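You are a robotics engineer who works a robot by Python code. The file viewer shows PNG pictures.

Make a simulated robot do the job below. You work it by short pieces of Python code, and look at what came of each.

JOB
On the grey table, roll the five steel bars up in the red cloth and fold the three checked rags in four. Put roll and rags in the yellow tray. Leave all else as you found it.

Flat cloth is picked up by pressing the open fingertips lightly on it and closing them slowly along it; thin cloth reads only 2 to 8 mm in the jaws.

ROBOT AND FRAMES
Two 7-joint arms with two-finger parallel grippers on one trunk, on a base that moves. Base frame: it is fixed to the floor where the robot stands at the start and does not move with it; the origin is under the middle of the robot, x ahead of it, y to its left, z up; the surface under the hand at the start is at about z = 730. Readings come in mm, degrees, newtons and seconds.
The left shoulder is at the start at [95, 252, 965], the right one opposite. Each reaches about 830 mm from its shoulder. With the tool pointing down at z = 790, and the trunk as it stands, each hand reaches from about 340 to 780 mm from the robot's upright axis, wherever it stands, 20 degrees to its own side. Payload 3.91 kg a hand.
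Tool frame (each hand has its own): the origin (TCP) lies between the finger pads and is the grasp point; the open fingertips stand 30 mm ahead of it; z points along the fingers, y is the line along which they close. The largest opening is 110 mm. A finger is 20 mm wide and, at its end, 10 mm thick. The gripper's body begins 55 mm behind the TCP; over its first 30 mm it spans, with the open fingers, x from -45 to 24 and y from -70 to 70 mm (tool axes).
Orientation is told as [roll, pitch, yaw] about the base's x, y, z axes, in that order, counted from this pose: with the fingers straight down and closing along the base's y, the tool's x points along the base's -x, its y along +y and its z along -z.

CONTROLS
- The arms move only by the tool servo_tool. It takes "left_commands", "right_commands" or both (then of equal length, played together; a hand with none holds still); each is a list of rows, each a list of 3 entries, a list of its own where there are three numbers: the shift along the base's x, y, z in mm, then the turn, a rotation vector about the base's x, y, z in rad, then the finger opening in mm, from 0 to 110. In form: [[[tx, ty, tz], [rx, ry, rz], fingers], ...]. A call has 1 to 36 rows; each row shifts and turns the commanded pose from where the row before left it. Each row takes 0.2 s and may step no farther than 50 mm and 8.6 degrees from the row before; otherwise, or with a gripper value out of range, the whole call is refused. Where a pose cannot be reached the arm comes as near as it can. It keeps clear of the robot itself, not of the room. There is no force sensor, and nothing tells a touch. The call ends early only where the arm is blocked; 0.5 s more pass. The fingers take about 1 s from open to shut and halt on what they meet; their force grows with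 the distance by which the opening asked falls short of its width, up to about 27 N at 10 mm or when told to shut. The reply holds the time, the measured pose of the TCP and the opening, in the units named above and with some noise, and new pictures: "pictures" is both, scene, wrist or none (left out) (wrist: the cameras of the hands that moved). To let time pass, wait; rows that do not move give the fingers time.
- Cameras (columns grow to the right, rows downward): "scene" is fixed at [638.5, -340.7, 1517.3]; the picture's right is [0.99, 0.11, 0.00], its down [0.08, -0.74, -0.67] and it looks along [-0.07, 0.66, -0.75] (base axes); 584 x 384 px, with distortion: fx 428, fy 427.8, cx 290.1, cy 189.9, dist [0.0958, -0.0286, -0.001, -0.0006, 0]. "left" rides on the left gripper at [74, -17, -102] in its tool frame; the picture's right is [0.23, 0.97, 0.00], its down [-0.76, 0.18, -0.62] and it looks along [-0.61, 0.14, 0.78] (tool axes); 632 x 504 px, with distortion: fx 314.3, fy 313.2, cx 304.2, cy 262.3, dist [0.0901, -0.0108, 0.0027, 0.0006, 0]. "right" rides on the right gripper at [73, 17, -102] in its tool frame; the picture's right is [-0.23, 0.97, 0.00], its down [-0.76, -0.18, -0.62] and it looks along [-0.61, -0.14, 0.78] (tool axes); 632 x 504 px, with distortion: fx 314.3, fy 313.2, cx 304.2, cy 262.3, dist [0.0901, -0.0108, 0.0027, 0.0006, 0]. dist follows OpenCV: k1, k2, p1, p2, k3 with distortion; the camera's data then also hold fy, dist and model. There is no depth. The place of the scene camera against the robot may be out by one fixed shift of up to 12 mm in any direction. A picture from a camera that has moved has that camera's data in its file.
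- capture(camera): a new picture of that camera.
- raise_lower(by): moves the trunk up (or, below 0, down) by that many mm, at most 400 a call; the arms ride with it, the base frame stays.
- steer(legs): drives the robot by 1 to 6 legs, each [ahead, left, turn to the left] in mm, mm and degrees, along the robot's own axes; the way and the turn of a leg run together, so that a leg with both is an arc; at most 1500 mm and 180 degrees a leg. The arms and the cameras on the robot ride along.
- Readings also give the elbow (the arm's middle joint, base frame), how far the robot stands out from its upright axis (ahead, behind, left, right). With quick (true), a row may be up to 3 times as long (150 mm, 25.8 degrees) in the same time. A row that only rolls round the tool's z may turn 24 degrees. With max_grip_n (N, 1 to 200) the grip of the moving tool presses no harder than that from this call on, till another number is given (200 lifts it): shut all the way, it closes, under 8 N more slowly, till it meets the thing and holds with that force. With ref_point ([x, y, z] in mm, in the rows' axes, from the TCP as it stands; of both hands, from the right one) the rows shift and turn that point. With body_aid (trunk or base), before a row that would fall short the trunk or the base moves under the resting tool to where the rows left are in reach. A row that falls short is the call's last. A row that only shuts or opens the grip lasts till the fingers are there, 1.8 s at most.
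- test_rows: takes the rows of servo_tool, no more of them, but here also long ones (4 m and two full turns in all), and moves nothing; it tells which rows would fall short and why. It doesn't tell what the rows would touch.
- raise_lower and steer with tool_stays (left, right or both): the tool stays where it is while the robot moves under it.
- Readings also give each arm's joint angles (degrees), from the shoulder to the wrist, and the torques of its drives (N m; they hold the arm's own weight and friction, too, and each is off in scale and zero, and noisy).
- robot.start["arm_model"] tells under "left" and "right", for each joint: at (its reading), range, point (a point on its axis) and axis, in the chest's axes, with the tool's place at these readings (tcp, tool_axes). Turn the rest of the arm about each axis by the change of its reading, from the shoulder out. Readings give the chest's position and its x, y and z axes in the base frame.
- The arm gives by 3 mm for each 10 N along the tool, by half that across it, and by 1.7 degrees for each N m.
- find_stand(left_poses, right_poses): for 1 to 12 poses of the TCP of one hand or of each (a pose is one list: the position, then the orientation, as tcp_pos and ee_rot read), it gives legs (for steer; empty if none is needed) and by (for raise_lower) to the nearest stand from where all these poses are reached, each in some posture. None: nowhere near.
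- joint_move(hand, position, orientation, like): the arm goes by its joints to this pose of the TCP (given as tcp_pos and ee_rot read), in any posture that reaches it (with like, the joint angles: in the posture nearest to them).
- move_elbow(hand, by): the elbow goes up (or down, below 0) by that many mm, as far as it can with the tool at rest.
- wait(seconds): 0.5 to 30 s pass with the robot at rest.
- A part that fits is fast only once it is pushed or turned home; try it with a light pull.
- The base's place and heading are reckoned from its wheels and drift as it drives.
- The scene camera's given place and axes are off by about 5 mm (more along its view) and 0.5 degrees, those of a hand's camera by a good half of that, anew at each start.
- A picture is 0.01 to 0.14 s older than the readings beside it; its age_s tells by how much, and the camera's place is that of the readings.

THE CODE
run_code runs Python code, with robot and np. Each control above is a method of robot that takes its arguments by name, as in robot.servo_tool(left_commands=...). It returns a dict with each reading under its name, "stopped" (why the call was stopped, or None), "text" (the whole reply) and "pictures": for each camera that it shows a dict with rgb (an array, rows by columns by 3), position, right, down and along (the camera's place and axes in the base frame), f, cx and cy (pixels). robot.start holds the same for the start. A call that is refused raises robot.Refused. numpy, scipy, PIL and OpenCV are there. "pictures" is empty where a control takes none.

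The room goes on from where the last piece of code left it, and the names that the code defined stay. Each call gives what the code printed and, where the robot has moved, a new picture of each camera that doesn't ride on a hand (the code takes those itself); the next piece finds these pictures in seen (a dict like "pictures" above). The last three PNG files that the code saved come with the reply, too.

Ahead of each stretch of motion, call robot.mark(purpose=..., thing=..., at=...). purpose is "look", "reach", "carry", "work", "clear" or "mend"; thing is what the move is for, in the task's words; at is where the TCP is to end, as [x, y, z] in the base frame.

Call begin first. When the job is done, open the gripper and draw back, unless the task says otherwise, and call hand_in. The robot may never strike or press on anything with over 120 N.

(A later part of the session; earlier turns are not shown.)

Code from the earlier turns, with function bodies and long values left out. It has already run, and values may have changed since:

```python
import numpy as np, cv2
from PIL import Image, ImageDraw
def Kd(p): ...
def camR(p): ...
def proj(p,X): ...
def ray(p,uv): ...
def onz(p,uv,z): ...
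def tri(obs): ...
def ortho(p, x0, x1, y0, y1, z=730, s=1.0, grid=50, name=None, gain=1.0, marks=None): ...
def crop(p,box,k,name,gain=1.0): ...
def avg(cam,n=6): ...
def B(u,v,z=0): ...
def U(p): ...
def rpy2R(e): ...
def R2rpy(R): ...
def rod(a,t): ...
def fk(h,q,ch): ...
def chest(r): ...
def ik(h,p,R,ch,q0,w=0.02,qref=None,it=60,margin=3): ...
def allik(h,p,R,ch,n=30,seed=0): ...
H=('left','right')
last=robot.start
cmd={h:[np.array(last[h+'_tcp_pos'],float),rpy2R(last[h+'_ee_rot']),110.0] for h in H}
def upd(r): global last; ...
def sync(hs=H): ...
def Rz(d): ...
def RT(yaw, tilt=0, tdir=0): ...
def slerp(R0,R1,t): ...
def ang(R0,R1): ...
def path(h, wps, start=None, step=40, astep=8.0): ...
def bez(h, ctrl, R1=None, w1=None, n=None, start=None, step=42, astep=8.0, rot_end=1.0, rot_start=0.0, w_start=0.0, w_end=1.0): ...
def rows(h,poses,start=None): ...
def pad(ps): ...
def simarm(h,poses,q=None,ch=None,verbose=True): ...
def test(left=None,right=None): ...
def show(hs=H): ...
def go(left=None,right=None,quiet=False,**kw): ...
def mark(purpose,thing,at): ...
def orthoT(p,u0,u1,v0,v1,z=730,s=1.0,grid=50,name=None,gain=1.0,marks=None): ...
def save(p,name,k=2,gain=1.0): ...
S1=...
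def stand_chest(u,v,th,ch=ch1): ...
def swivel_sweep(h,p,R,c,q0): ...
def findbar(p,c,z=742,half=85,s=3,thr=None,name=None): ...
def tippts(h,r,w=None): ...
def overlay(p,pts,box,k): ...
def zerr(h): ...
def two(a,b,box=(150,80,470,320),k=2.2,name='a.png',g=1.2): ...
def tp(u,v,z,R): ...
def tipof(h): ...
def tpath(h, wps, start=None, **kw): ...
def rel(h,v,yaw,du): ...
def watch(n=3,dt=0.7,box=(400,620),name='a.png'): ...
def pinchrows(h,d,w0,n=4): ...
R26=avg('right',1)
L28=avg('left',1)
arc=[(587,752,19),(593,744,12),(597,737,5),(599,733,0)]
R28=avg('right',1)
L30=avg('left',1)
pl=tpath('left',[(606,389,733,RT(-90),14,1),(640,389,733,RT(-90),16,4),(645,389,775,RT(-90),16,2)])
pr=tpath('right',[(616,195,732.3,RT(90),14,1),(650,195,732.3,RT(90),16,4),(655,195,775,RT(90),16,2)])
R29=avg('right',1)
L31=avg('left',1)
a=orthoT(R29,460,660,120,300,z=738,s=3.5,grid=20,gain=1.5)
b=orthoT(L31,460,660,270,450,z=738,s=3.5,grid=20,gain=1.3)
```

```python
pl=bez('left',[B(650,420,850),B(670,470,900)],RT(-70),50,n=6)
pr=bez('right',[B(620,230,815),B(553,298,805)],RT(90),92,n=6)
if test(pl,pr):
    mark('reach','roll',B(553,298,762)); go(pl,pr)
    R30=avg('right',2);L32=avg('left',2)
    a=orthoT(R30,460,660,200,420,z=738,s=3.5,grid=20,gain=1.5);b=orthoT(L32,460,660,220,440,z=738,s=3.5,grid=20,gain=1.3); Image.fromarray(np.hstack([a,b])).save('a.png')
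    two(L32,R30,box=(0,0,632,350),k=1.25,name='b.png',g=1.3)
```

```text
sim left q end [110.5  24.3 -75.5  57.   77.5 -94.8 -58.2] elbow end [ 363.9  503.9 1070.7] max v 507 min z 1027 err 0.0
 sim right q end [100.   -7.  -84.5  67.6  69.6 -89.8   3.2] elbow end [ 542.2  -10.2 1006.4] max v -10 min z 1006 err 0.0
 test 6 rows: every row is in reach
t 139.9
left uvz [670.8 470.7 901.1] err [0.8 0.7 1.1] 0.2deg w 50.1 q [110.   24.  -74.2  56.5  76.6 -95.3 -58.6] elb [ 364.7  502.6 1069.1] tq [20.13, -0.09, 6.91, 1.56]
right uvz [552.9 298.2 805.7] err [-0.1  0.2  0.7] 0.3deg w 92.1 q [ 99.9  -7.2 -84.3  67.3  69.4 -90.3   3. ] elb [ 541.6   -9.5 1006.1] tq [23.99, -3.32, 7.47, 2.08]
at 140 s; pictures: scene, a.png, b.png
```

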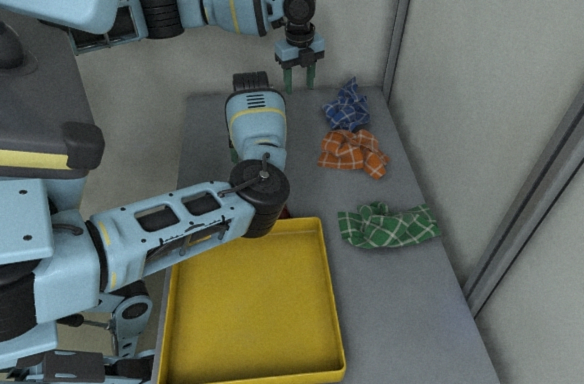

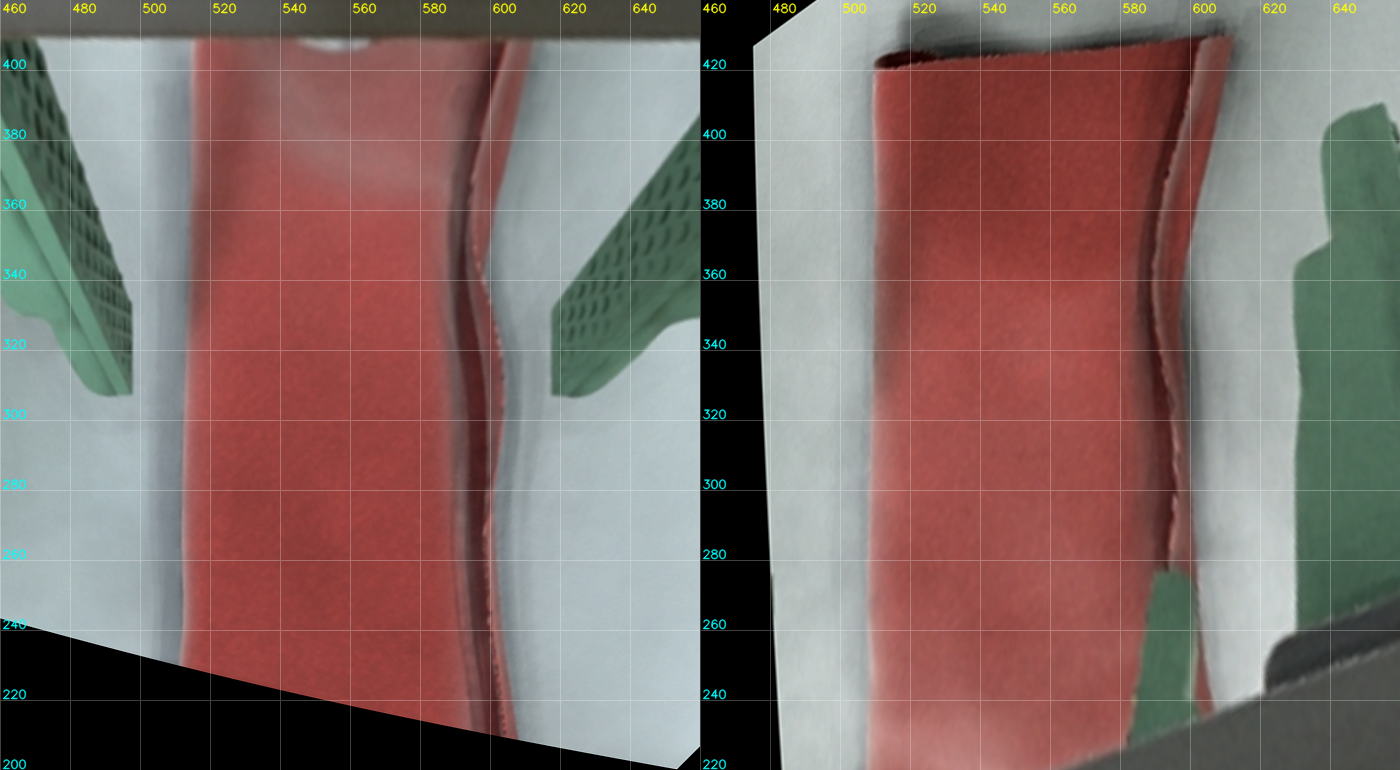

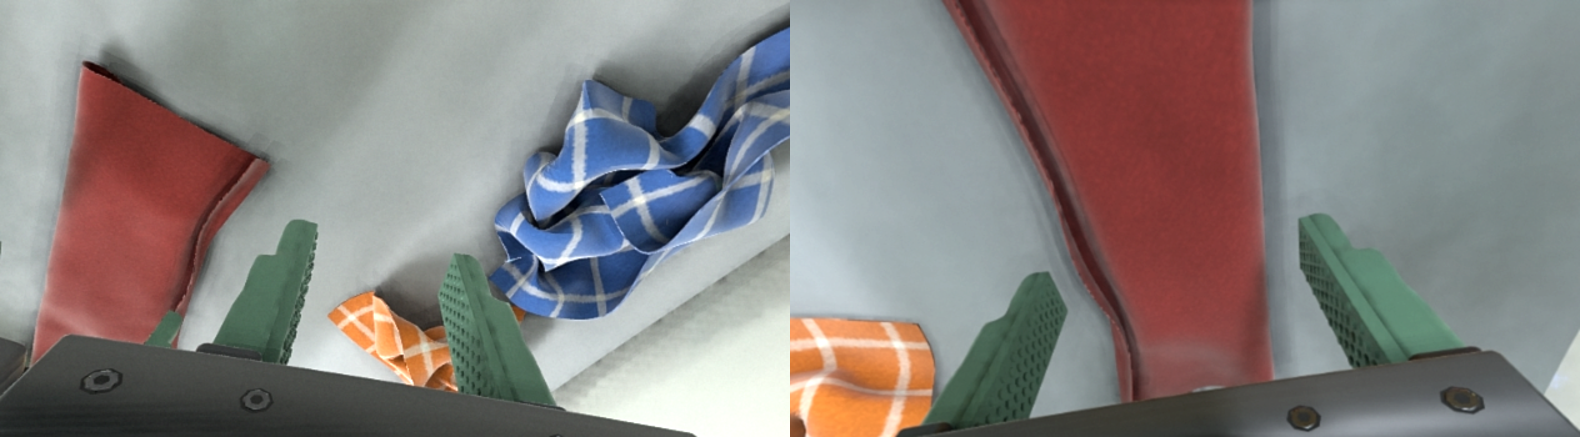

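```python
pr=path('right',[(B(547.5,300,785),RT(90),80,2),(None,None,None,1),(B(547.5,300,762),None,80,3),(None,None,None,1)])
go(None,pr)
R31=avg('right',1)
if zerr('right')<2.5:
    go(None,path('right',[(None,None,0,1)]),max_grip_n=22)
R32=avg('right',1);L33=avg('left',1)
two(R31,R32,box=(100,0,530,330),k=1.8,name='a.png',g=1.4)
save(L33,'b.png',1.5,1.2)
```

```text
t 141.5
right uvz [547.9 299.8 762.5] err [ 0.4 -0.2  0.5] 0.3deg w 79.8 q [ 97.1  -8.4 -87.7  63.9  68.  -85.7   2.1] elb [532.2  -5.4 988.1] tq [24.19, -3.33, 8.09, 2.19]
t 142.6
right uvz [548.3 299.7 762.9] err [ 0.8 -0.3  0.9] 0.3deg w 62.1 q [ 97.1  -8.4 -87.7  63.9  67.9 -85.7   2.2] elb [532.1  -5.5 989. ] tq [24.99, -3.93, 7.18, 3.45]
at 143 s; pictures: scene, a.png, b.png
```

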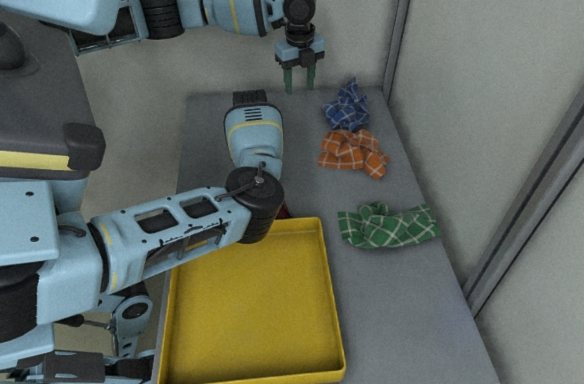

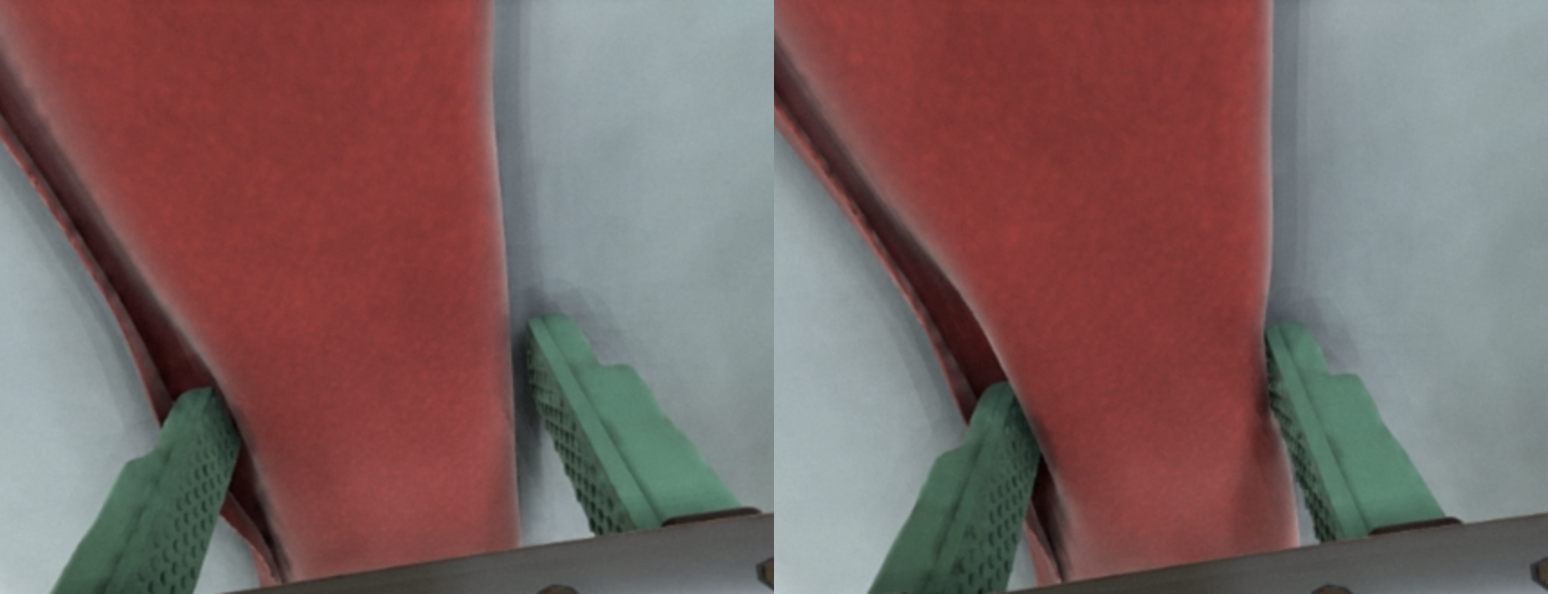

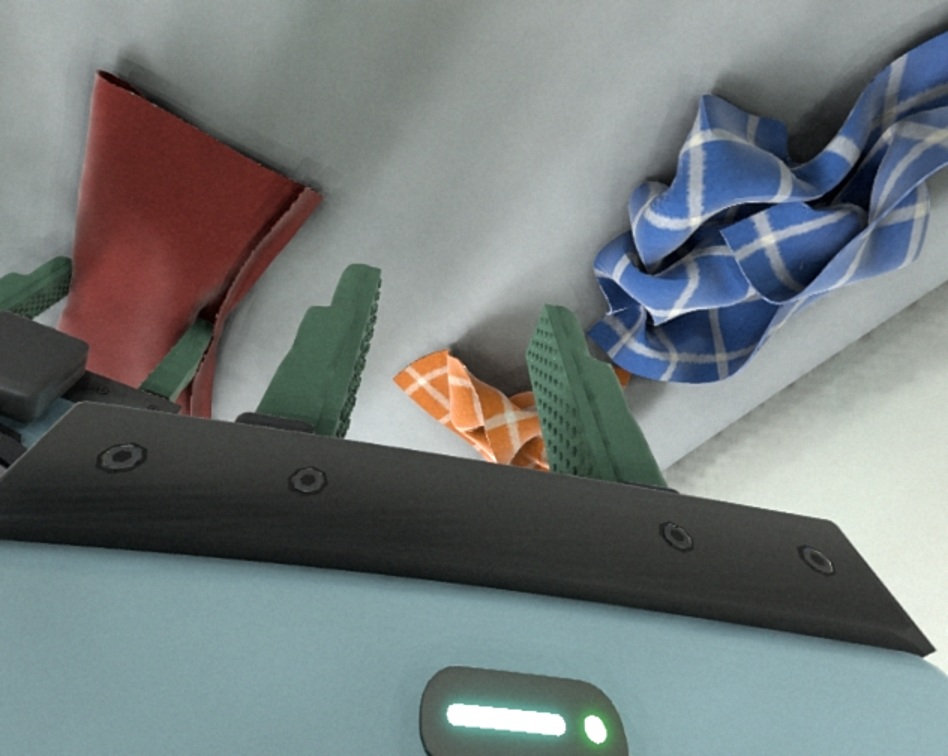

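```python
mark('carry','roll',B(530,-120,770))
go(None,path('right',[(B(547.5,300,770),None,0,2),(B(547.5,300,835),None,0,4)]))
R33=avg('right',1);L34=avg('left',1)
two(L34,R33,box=(0,0,500,350),k=1.6,name='a.png',g=1.4)
orthoT(S1,330,720,-230,180,z=776,s=2,grid=20,name='b.png',gain=1.2)
```

```text
t 144.3
right uvz [547.8 299.8 835.7] err [ 0.3 -0.2  0.7] 0.2deg w 22.2 q [102.4  -7.  -82.5  70.2  71.  -93.    5. ] elb [ 546.5   -9.2 1018.9] tq [24.33, -2.44, 8.36, 2.05]
at 144 s; pictures: scene, a.png, b.png
```

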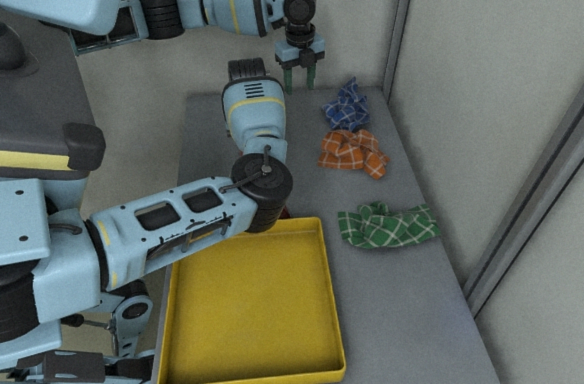

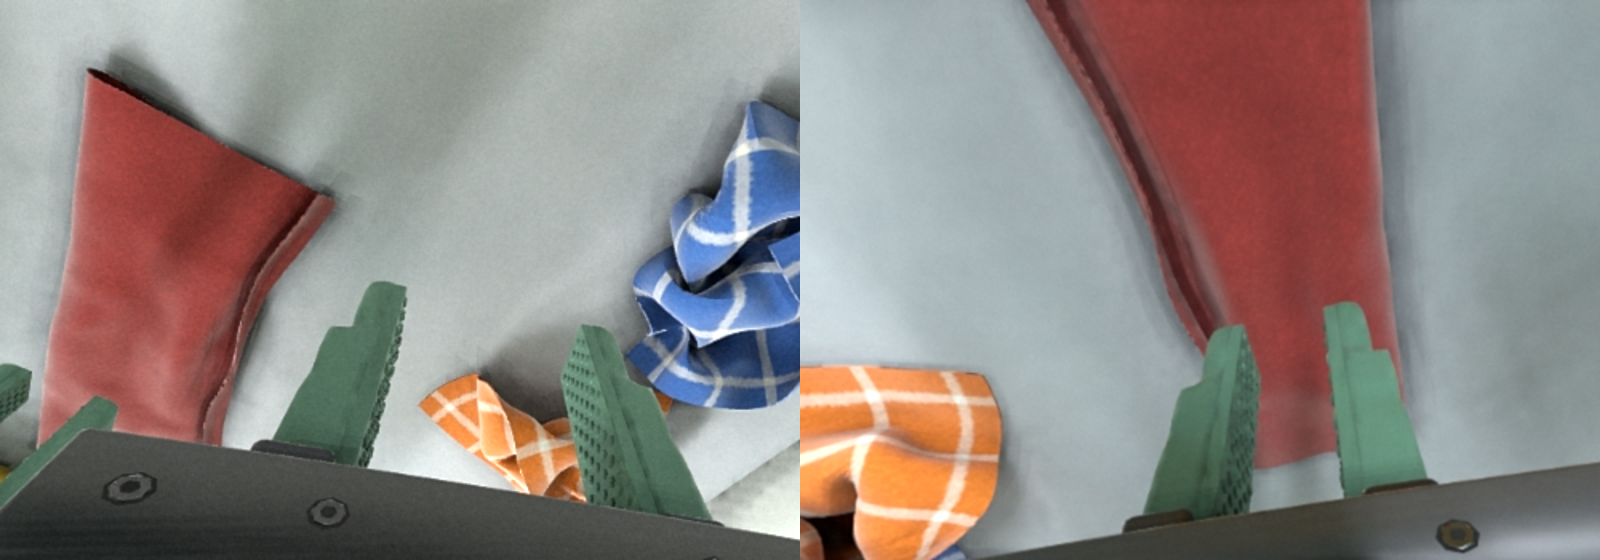

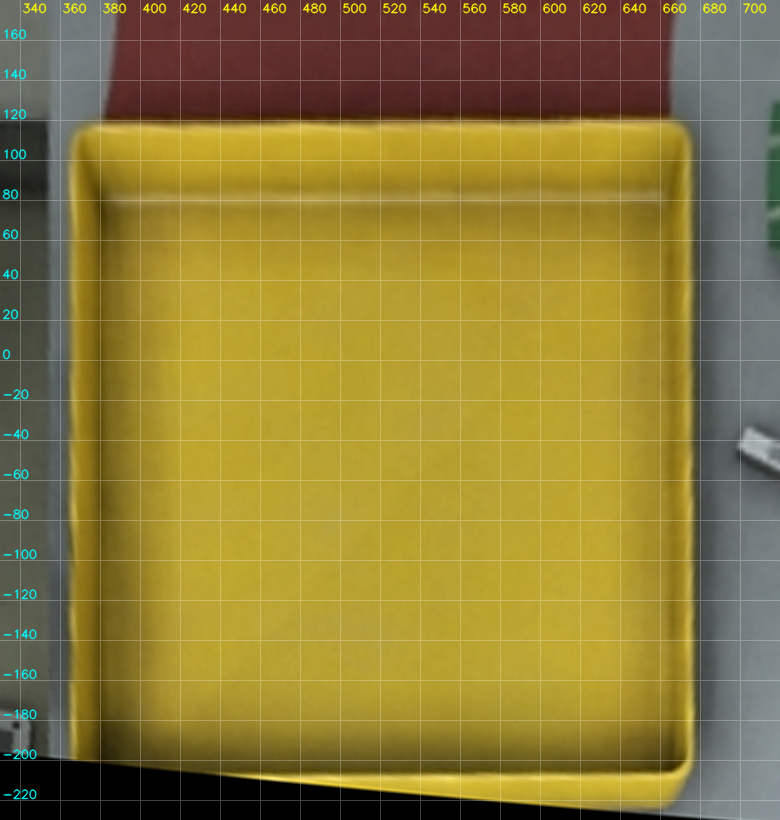

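```python
RLg=RT(-90,7,-90); RRg=RT(90,7,90)
pl=bez('left',[B(600,400,850),tp(541,355,775,RLg)],RLg,84,n=6)
pr=path('right',[(tp(547.5,254,775,RRg),RRg,84,6)])
pl2=pl+tpath('left',[(541,355,731,RLg,84,2)],start=pl[-1]); pr2=pr+tpath('right',[(547.5,254,731,RRg,84,2)],start=pr[-1])
if test(pl2,pr2):
    mark('mend','roll',pr2[-1][0]); go(pl,pr,max_grip_n=200)
    R34=avg('right',1);L35=avg('left',1)
    a=orthoT(R34,460,660,150,370,z=740,s=3.5,grid=20,gain=1.5);b=orthoT(L35,460,660,230,450,z=740,s=3.5,grid=20,gain=1.3); Image.fromarray(np.hstack([a,b])).save('a.png')
    two(L35,R34,box=(0,0,632,350),k=1.25,name='b.png',g=1.3)
```

```text
sim left q end [ 90.4  37.4 -77.9  96.4  72.5 -82.4 -52.8] elbow end [282.2 547.4 979.1] max v 554 min z 979 err 0.1
 sim right q end [ 93.6   5.4 -85.6  84.   63.7 -82.1   7.3] elbow end [559.4 -80.7 967.5] max v -21 min z 967 err 0.0
 test 8 rows: every row is in reach
t 146.5
left uvz [541.8 359.2 804.7] err [ 0.8  0.6 -0.1] 0.2deg w 84.0 q [ 94.9  38.7 -77.7  99.6  76.4 -85.4 -50.9] elb [ 285.1  555.1 1002.9] tq [14.98, 1.12, 8.72, 1.68]
right uvz [548.4 250.  805.9] err [ 0.9 -0.3  1.1] 0.3deg w 84.6 q [ 97.6   5.9 -83.8  87.1  67.5 -85.9   9.1] elb [569.3 -80.3 992. ] tq [24.72, -3.12, 8.56, 2.21]
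at 147 s; pictures: scene, a.png, b.png
```

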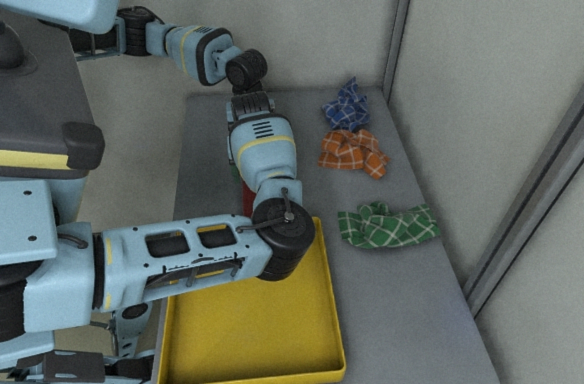

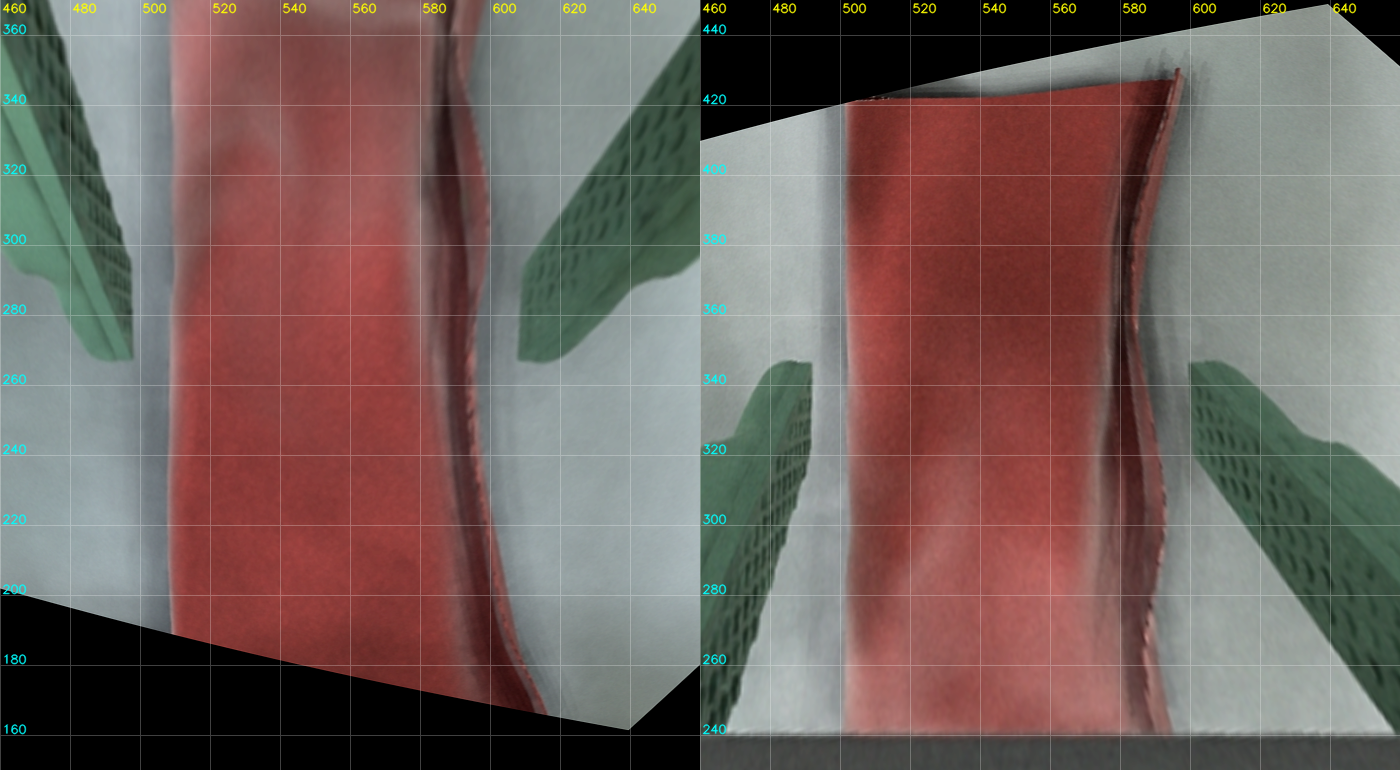

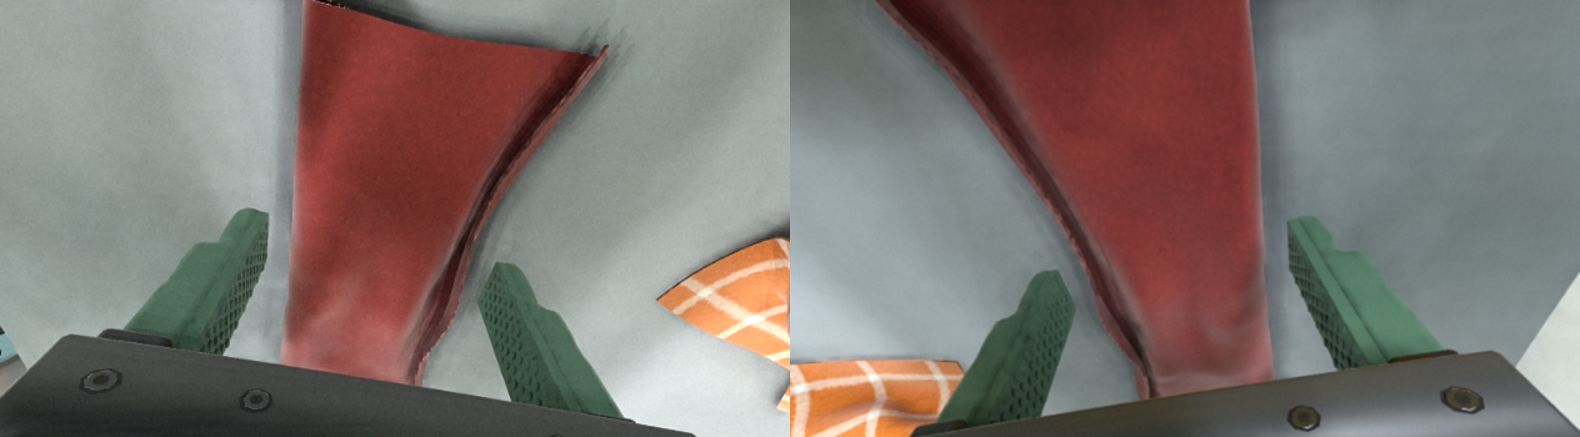

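```python
pl=tpath('left',[(537,355,755,RLg,80,1),(537,355,755,RLg,80,1),(537,355,731.3,RLg,80,3),(537,355,731.3,RLg,80,1)])
pr=tpath('right',[(543.5,254,755,RRg,81,1),(543.5,254,755,RRg,81,1),(543.5,254,730.8,RRg,81,3),(543.5,254,730.8,RRg,81,1)])
go(pl,pr)
if zerr('left')<3 and zerr('right')<3:
    go(path('left',[(None,None,0,1)]),path('right',[(None,None,0,1)]))
    R35=avg('right',1);L36=avg('left',1)
    if min(last['left_width'],last['right_width'])>55:
        go(path('left',[(cmd['left'][0]+[0,0,8],None,0,4)]),path('right',[(cmd['right'][0]+[0,0,8],None,0,4)]))
    R36=avg('right',1);L37=avg('left',1)
    two(L36,R35,box=(50,0,580,330),k=1.5,name='a.png',g=1.4);two(L37,R36,box=(50,0,580,330),k=1.5,name='b.png',g=1.4)
```

```text
t 148.0
left uvz [538.  359.6 761.4] err [1.  0.9 0.3] 0.4deg w 79.8 q [ 90.9  38.2 -79.1  97.2  72.9 -81.2 -52.6] elb [280.1 550.1 984. ] tq [14.34, 0.9, 7.82, 2.08]
right uvz [543.9 250.4 761.3] err [0.4 0.1 0.7] 0.4deg w 80.4 q [ 93.7   5.2 -86.2  84.1  63.9 -82.2   7.9] elb [559.3 -79.  970.1] tq [23.76, -2.6, 8.88, 2.39]
t 150.0
left uvz [537.8 358.9 760.7] err [ 0.8  0.2 -0.4] 0.7deg w 60.6 q [ 90.7  38.2 -79.1  97.4  72.6 -80.9 -52.3] elb [279.3 550.3 983. ] tq [14.94, 1.95, 9.06, 1.93]
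right uvz [543.6 250.7 761.3] err [0.1 0.3 0.7] 0.8deg w 60.6 q [ 93.6   5.4 -86.3  84.9  62.9 -81.9   8.7] elb [558.9 -80.2 969. ] tq [23.66, -1.57, 8.6, 1.53]
t 151.2
left uvz [538.  358.8 767.8] err [ 1.   0.2 -1.3] 0.6deg w 60.3 q [ 91.2  38.4 -78.6  97.9  73.4 -81.8 -52. ] elb [279.4 551.1 986. ] tq [16.33, 2.24, 9.59, 2.13]
right uvz [543.2 250.1 766.5] err [-0.3 -0.3 -2.1] 0.3deg w 60.6 q [ 93.9   5.6 -85.8  85.3  63.7 -82.5   8.7] elb [559.9 -81.5 971.1] tq [26.31, -2.03, 9.26, 3.71]
at 151 s; pictures: scene, a.png, b.png
```

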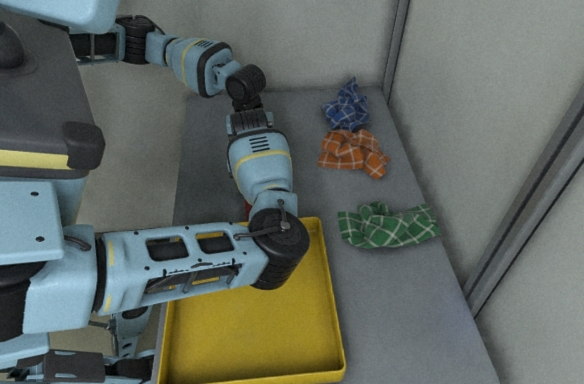

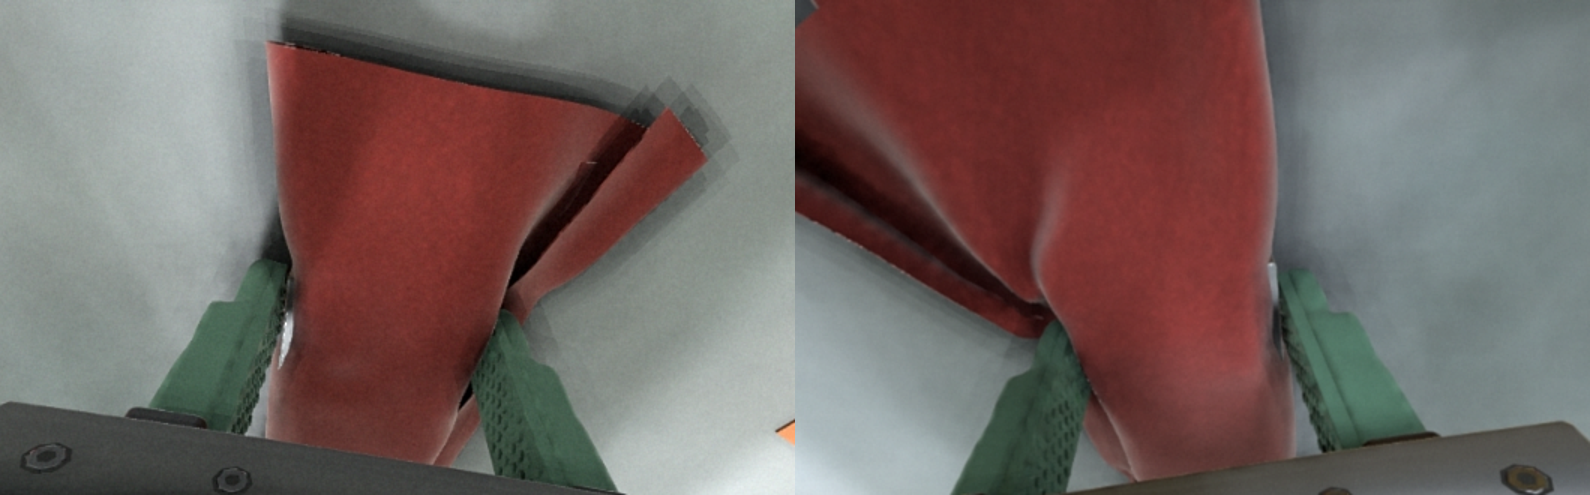

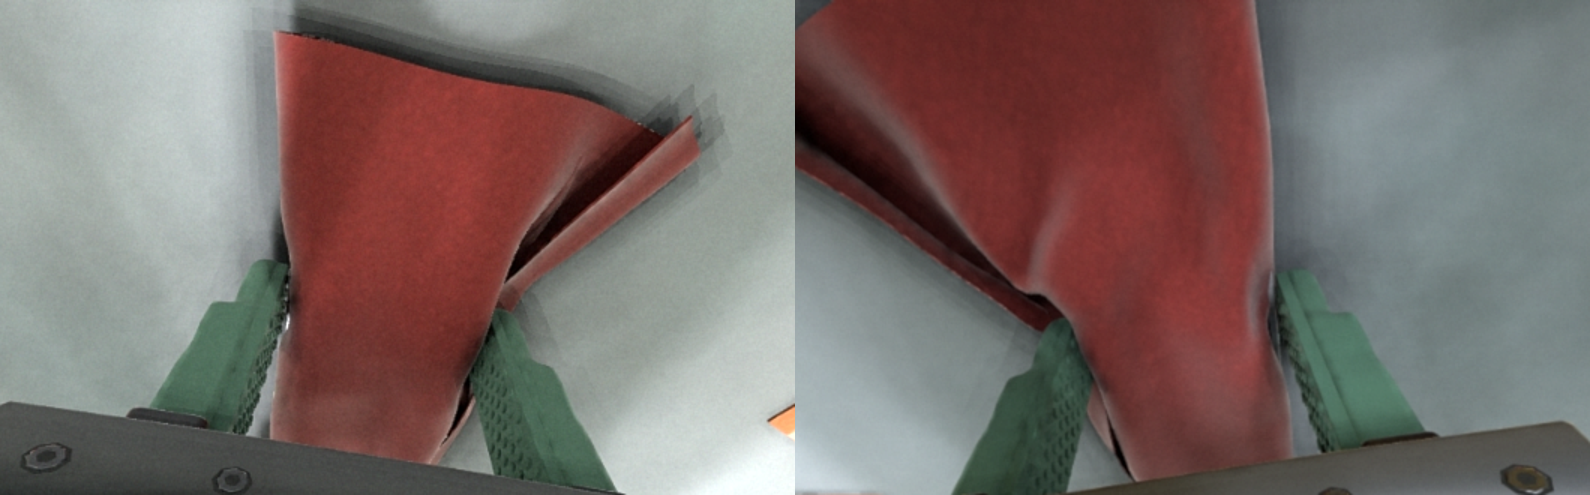

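```python
def both(ds):
    out={h:[] for h in H}
    for d in ds:
        for h in H: out[h].append((cmd[h][0]+B(*d),cmd[h][1],cmd[h][2]))
    return out['left'],out['right']
c=bez('right',[B(0,0,72),B(10,-60,72),B(35,-265,72),B(40,-320,72),B(40,-320,12)],start=(np.zeros(3),np.eye(3),0),step=28)
ds=[U(x[0]) for x in c]; ds=[ds[0]*0.4]+ds[:-1]+[(ds[-2]*0.3+ds[-1]*0.7),ds[-1]]
print(np.array(ds).round())
pl,pr=both(ds)
ok=test(pl,pr)
r=robot.wait(seconds=0.5); upd(r); show()
if ok and min(last['left_width'],last['right_width'])>58 and zerr('right')<-0.8:
    mark('carry','roll',pr[-1][0]); go(pl,pr)
R37=avg('right',1);L38=avg('left',1)
two(L38,R37,box=(0,0,632,350),k=1.25,name='a.png',g=1.2)
```

```text
[[   0.   -1.   11.]
 [   0.   -1.   26.]
 [   1.   -7.   52.]
 [   4.  -24.   71.]
 [   8.  -50.   72.]
 [  12.  -76.   72.]
 [  15. -102.   72.]
 [  18. -128.   72.]
 [  22. -155.   72.]
 [  25. -181.   72.]
 [  28. -207.   72.]
 [  31. -234.   72.]
 [  34. -260.   72.]
 [  37. -286.   72.]
 [  39. -310.   63.]
 [  40. -318.   38.]
 [  40. -319.   20.]
 [  40. -320.   12.]]
 sim left q end [ 94.5  -8.1 -85.7  75.   67.8 -84.7 -27.6] elbow end [411.1 322.  977.9] max v 556 min z 978 err 0.1
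 sim right q end [ 87.   61.7 -80.3 124.6  68.  -76.2  -7.8] elbow end [ 516.  -390.1 1017.5] max v -81 min z 976 err 0.1
 test 18 rows: every row is in reach
left uvz [538.3 359.1 769.2] err [1.3 0.4 0.1] 0.4deg w 59.1 q [ 91.3  38.4 -78.6  97.8  73.5 -82.  -52.1] elb [280.4 552.2 986. ] tq [15.58, 1.8, 8.54, 2.69]
right uvz [544.5 250.8 769.4] err [1.  0.5 0.8] 0.2deg w 59.7 q [ 94.1   5.3 -85.5  84.7  64.4 -82.9   7.9] elb [560.3 -79.3 972.1] tq [23.56, -2.73, 7.89, 3.36]
at 152 s; pictures: scene, a.png
```

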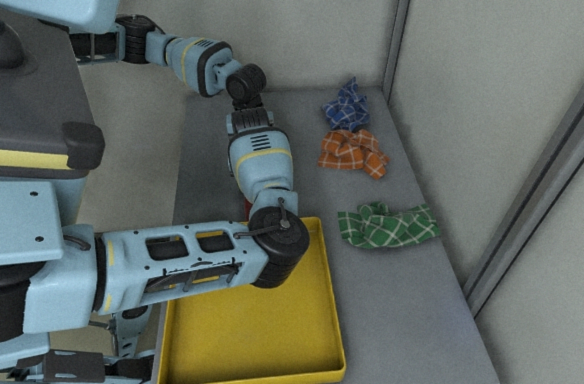

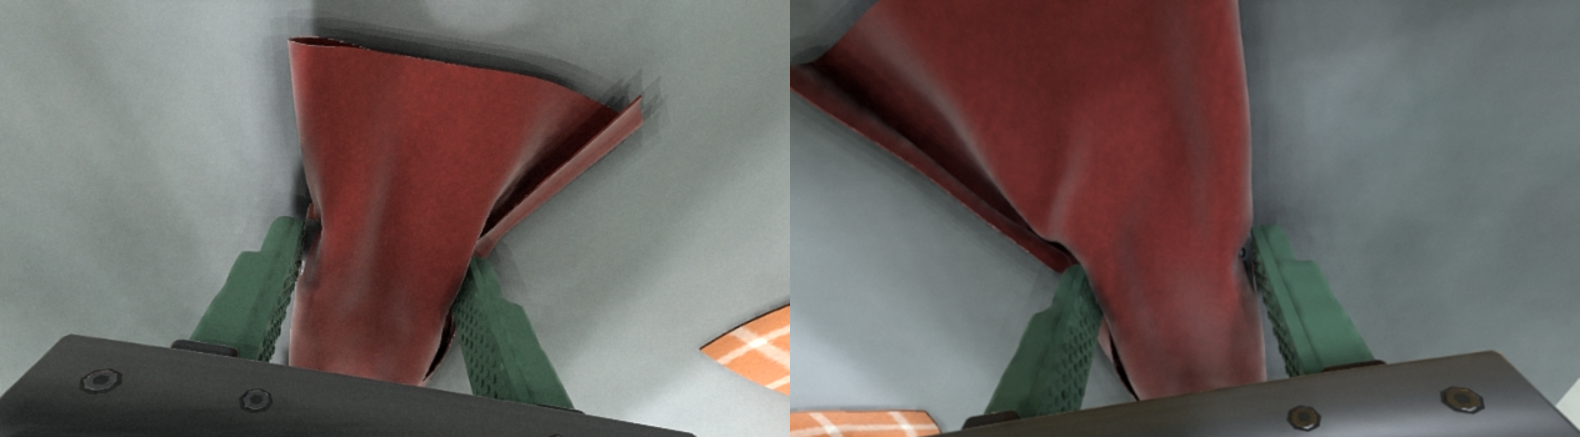

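```python
pl=path('left',[(None,None,84,1),(cmd['left'][0]+[0,0,28],None,90,2),(B(542,402,797),RT(-90),104,3)])
pr=path('right',[(None,None,84,1),(cmd['right'][0]+[0,0,28],None,90,2),(B(553,190,797),RT(90),108,3)])
if test(pl,pr):
    mark('mend','ends of the roll',B(553,190,760)); go(pl,pr)
    R38=avg('right',1);L39=avg('left',1)
    a=orthoT(R38,460,660,110,330,z=736,s=3.5,grid=20,gain=1.5);b=orthoT(L39,460,660,250,470,z=736,s=3.5,grid=20,gain=1.3); Image.fromarray(np.hstack([a,b])).save('a.png')
    two(L39,R38,box=(50,0,580,330),k=1.5,name='b.png',g=1.4)
```

```text
sim left q end [ 95.8  40.5 -79.4  97.9  72.  -87.7 -53.3] elbow end [ 279.   562.1 1008.6] max v 562 min z 987 err 0.0
 sim right q end [ 97.1  12.5 -85.1  94.2  68.7 -91.5  10. ] elbow end [ 578.7 -117.5  989.8] max v -81 min z 972 err 0.0
 test 6 rows: every row is in reach
t 156.5
left uvz [542.8 402.8 797.2] err [0.8 0.8 0.2] 0.1deg w 104.1 q [ 96.6  40.7 -80.1  97.9  72.6 -87.2 -53.3] elb [ 279.8  563.5 1010.1] tq [15.96, 0.65, 8.41, 1.7]
right uvz [553.3 190.5 797. ] err [0.3 0.5 0. ] 0.3deg w 107.7 q [ 97.7  12.5 -85.3  94.   69.5 -91.3   9.9] elb [ 579.3 -116.6  991.1] tq [23.97, -1.93, 8.58, 2.44]
at 156 s; pictures: scene, a.png, b.png
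```

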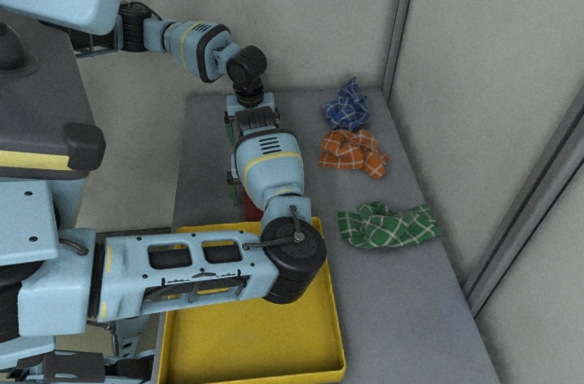

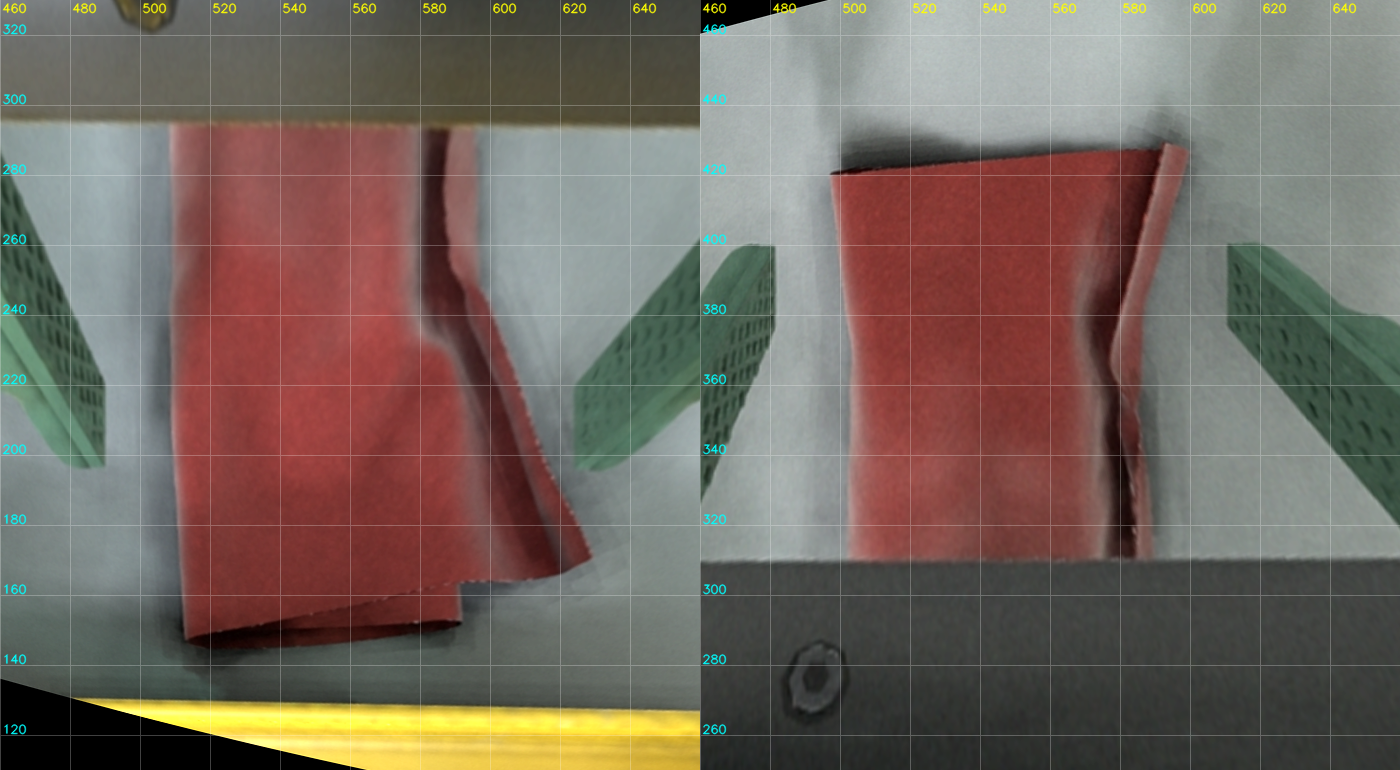

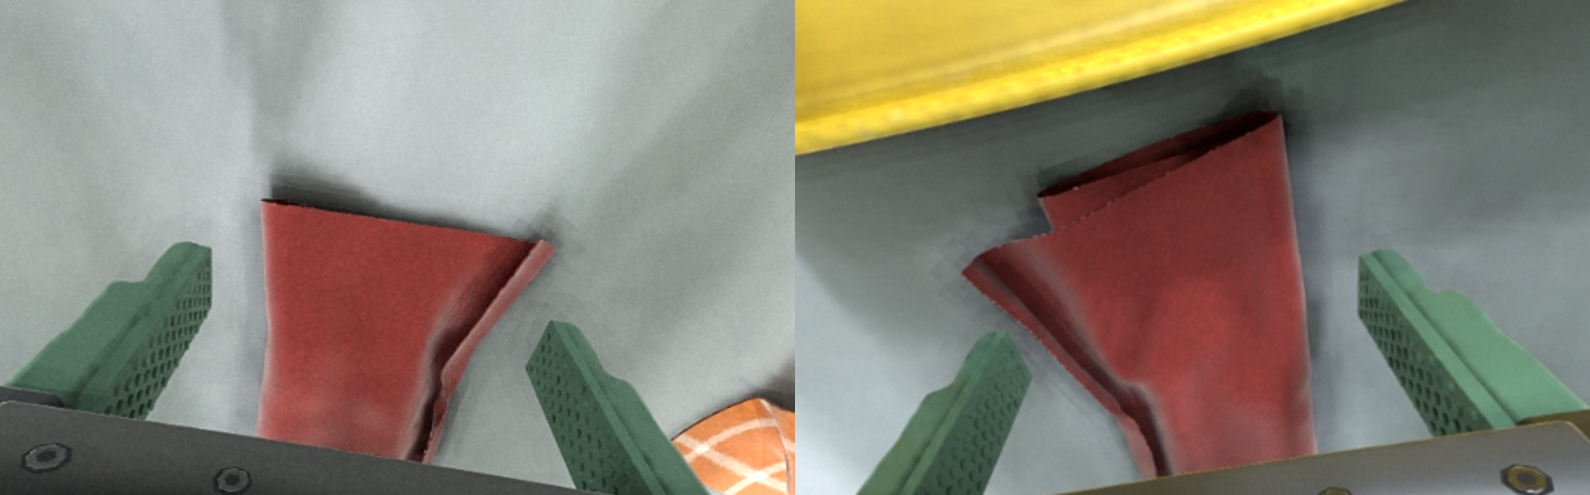

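```python
pl=path('left',[(B(545,400,780),None,104,1),(None,None,None,1),(B(545,400,760),None,104,2),(None,None,None,1),(B(537,400,760),None,0,10),(None,None,0,1)])
pr=path('right',[(B(560,198,780),None,110,1),(None,None,None,1),(B(560,198,759.2),None,110,2),(None,None,None,1),(B(545,198,759.2),None,0,10),(None,None,0,1)])
go(pl,pr)
R39=avg('right',1);L40=avg('left',1)
two(L40,R39,box=(130,50,500,330),k=2.1,name='b.png',g=1.4)
S=avg('scene',2); crop(S,(180,110,340,250),6,'a.png',1.5)
```

```text
t 159.9
left uvz [537.9 399.6 761. ] err [ 0.9 -0.4  1. ] 0.4deg w 5.1 q [ 93.   40.1 -81.2  96.5  69.4 -83.6 -53.5] elb [274.8 559.3 993.1] tq [14.58, 2.82, 7.99, 1.85]
right uvz [545.3 198.2 760.2] err [0.3 0.2 1. ] 0.2deg w 6.6 q [ 94.3  10.6 -87.4  91.   65.4 -88.3   9.7] elb [ 569.5 -108.7  970.8] tq [20.72, -0.94, 7.15, 2.82]
at 160 s; pictures: scene, b.png, a.png
```

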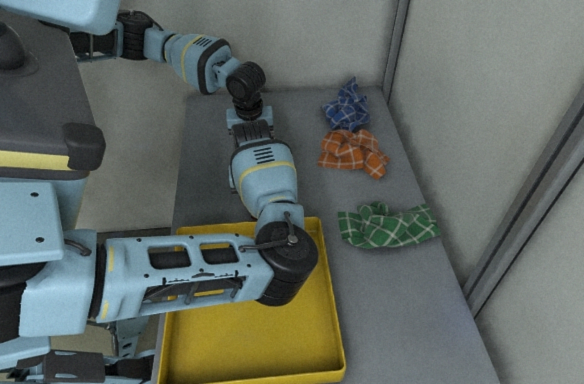

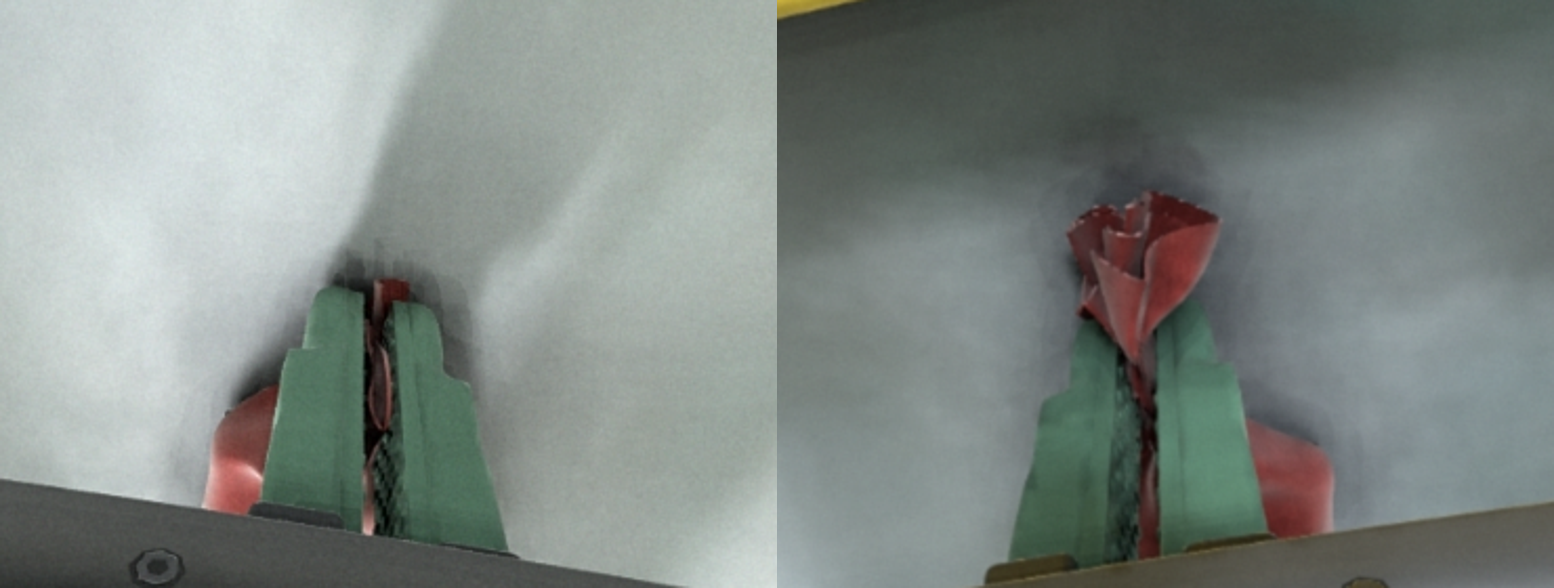

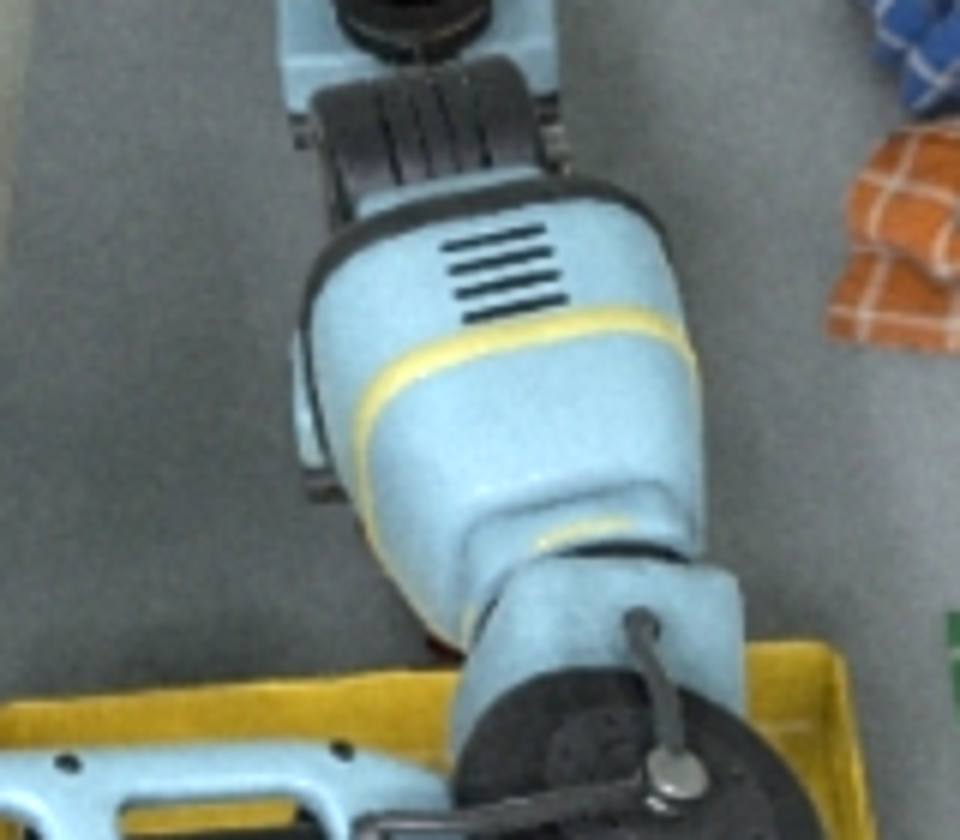

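```python
l0=cmd['left'][0].copy(); r0=cmd['right'][0].copy()
pl=path('left',[(l0+B(0,-2,8),None,0,1),(l0+B(0,-5,16),None,0,1),(l0+B(0,-7,25),None,0,1),(l0+B(0,-7,34),None,0,1)])
pr=path('right',[(r0+B(0,2,8),None,0,1),(r0+B(0,5,17),None,0,1),(r0+B(0,8,27),None,0,1),(r0+B(0,8,38),None,0,1)])
mark('carry','roll',B(600,-130,770)); go(pl,pr)
R40=robot.capture(camera='right')['pictures']['right'];L41=robot.capture(camera='left')['pictures']['left']
r=robot.wait(seconds=1.0); upd(r); print(r['time']); show()
R41=robot.capture(camera='right')['pictures']['right'];L42=robot.capture(camera='left')['pictures']['left']
two(L41,R40,box=(130,50,500,330),k=2.1,name='a.png',g=1.4);two(L42,R41,box=(130,50,500,330),k=2.1,name='b.png',g=1.4)
```

```text
t 161.2
left uvz [537.8 393.2 794.2] err [0.8 0.2 0.2] 0.2deg w 4.2 q [ 95.5  40.3 -79.6  99.5  71.5 -87.7 -51.5] elb [ 279.5  561.5 1006. ] tq [16.6, 1.74, 9.81, 1.93]
right uvz [545.9 205.8 797.1] err [ 0.9 -0.2 -0.1] 0.2deg w 5.4 q [ 97.8   9.6 -85.7  92.1  69.  -91.5  10.9] elb [ 575.3 -100.3  991. ] tq [25.74, -2.08, 9.02, 2.89]
162.2
left uvz [537.7 393.3 793.9] err [ 0.7  0.3 -0.1] 0.2deg w 4.2 q [ 95.5  40.4 -79.7  99.5  71.5 -87.6 -51.5] elb [ 279.5  561.5 1006. ] tq [16.72, 1.44, 9.77, 2.17]
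right uvz [546.  205.8 797. ] err [ 1.  -0.2 -0.2] 0.2deg w 5.4 q [ 97.8   9.6 -85.7  92.1  69.  -91.5  10.9] elb [ 575.3 -100.3  991. ] tq [25.94, -2.14, 9.26, 2.95]
at 162 s; pictures: scene, a.png, b.png
```

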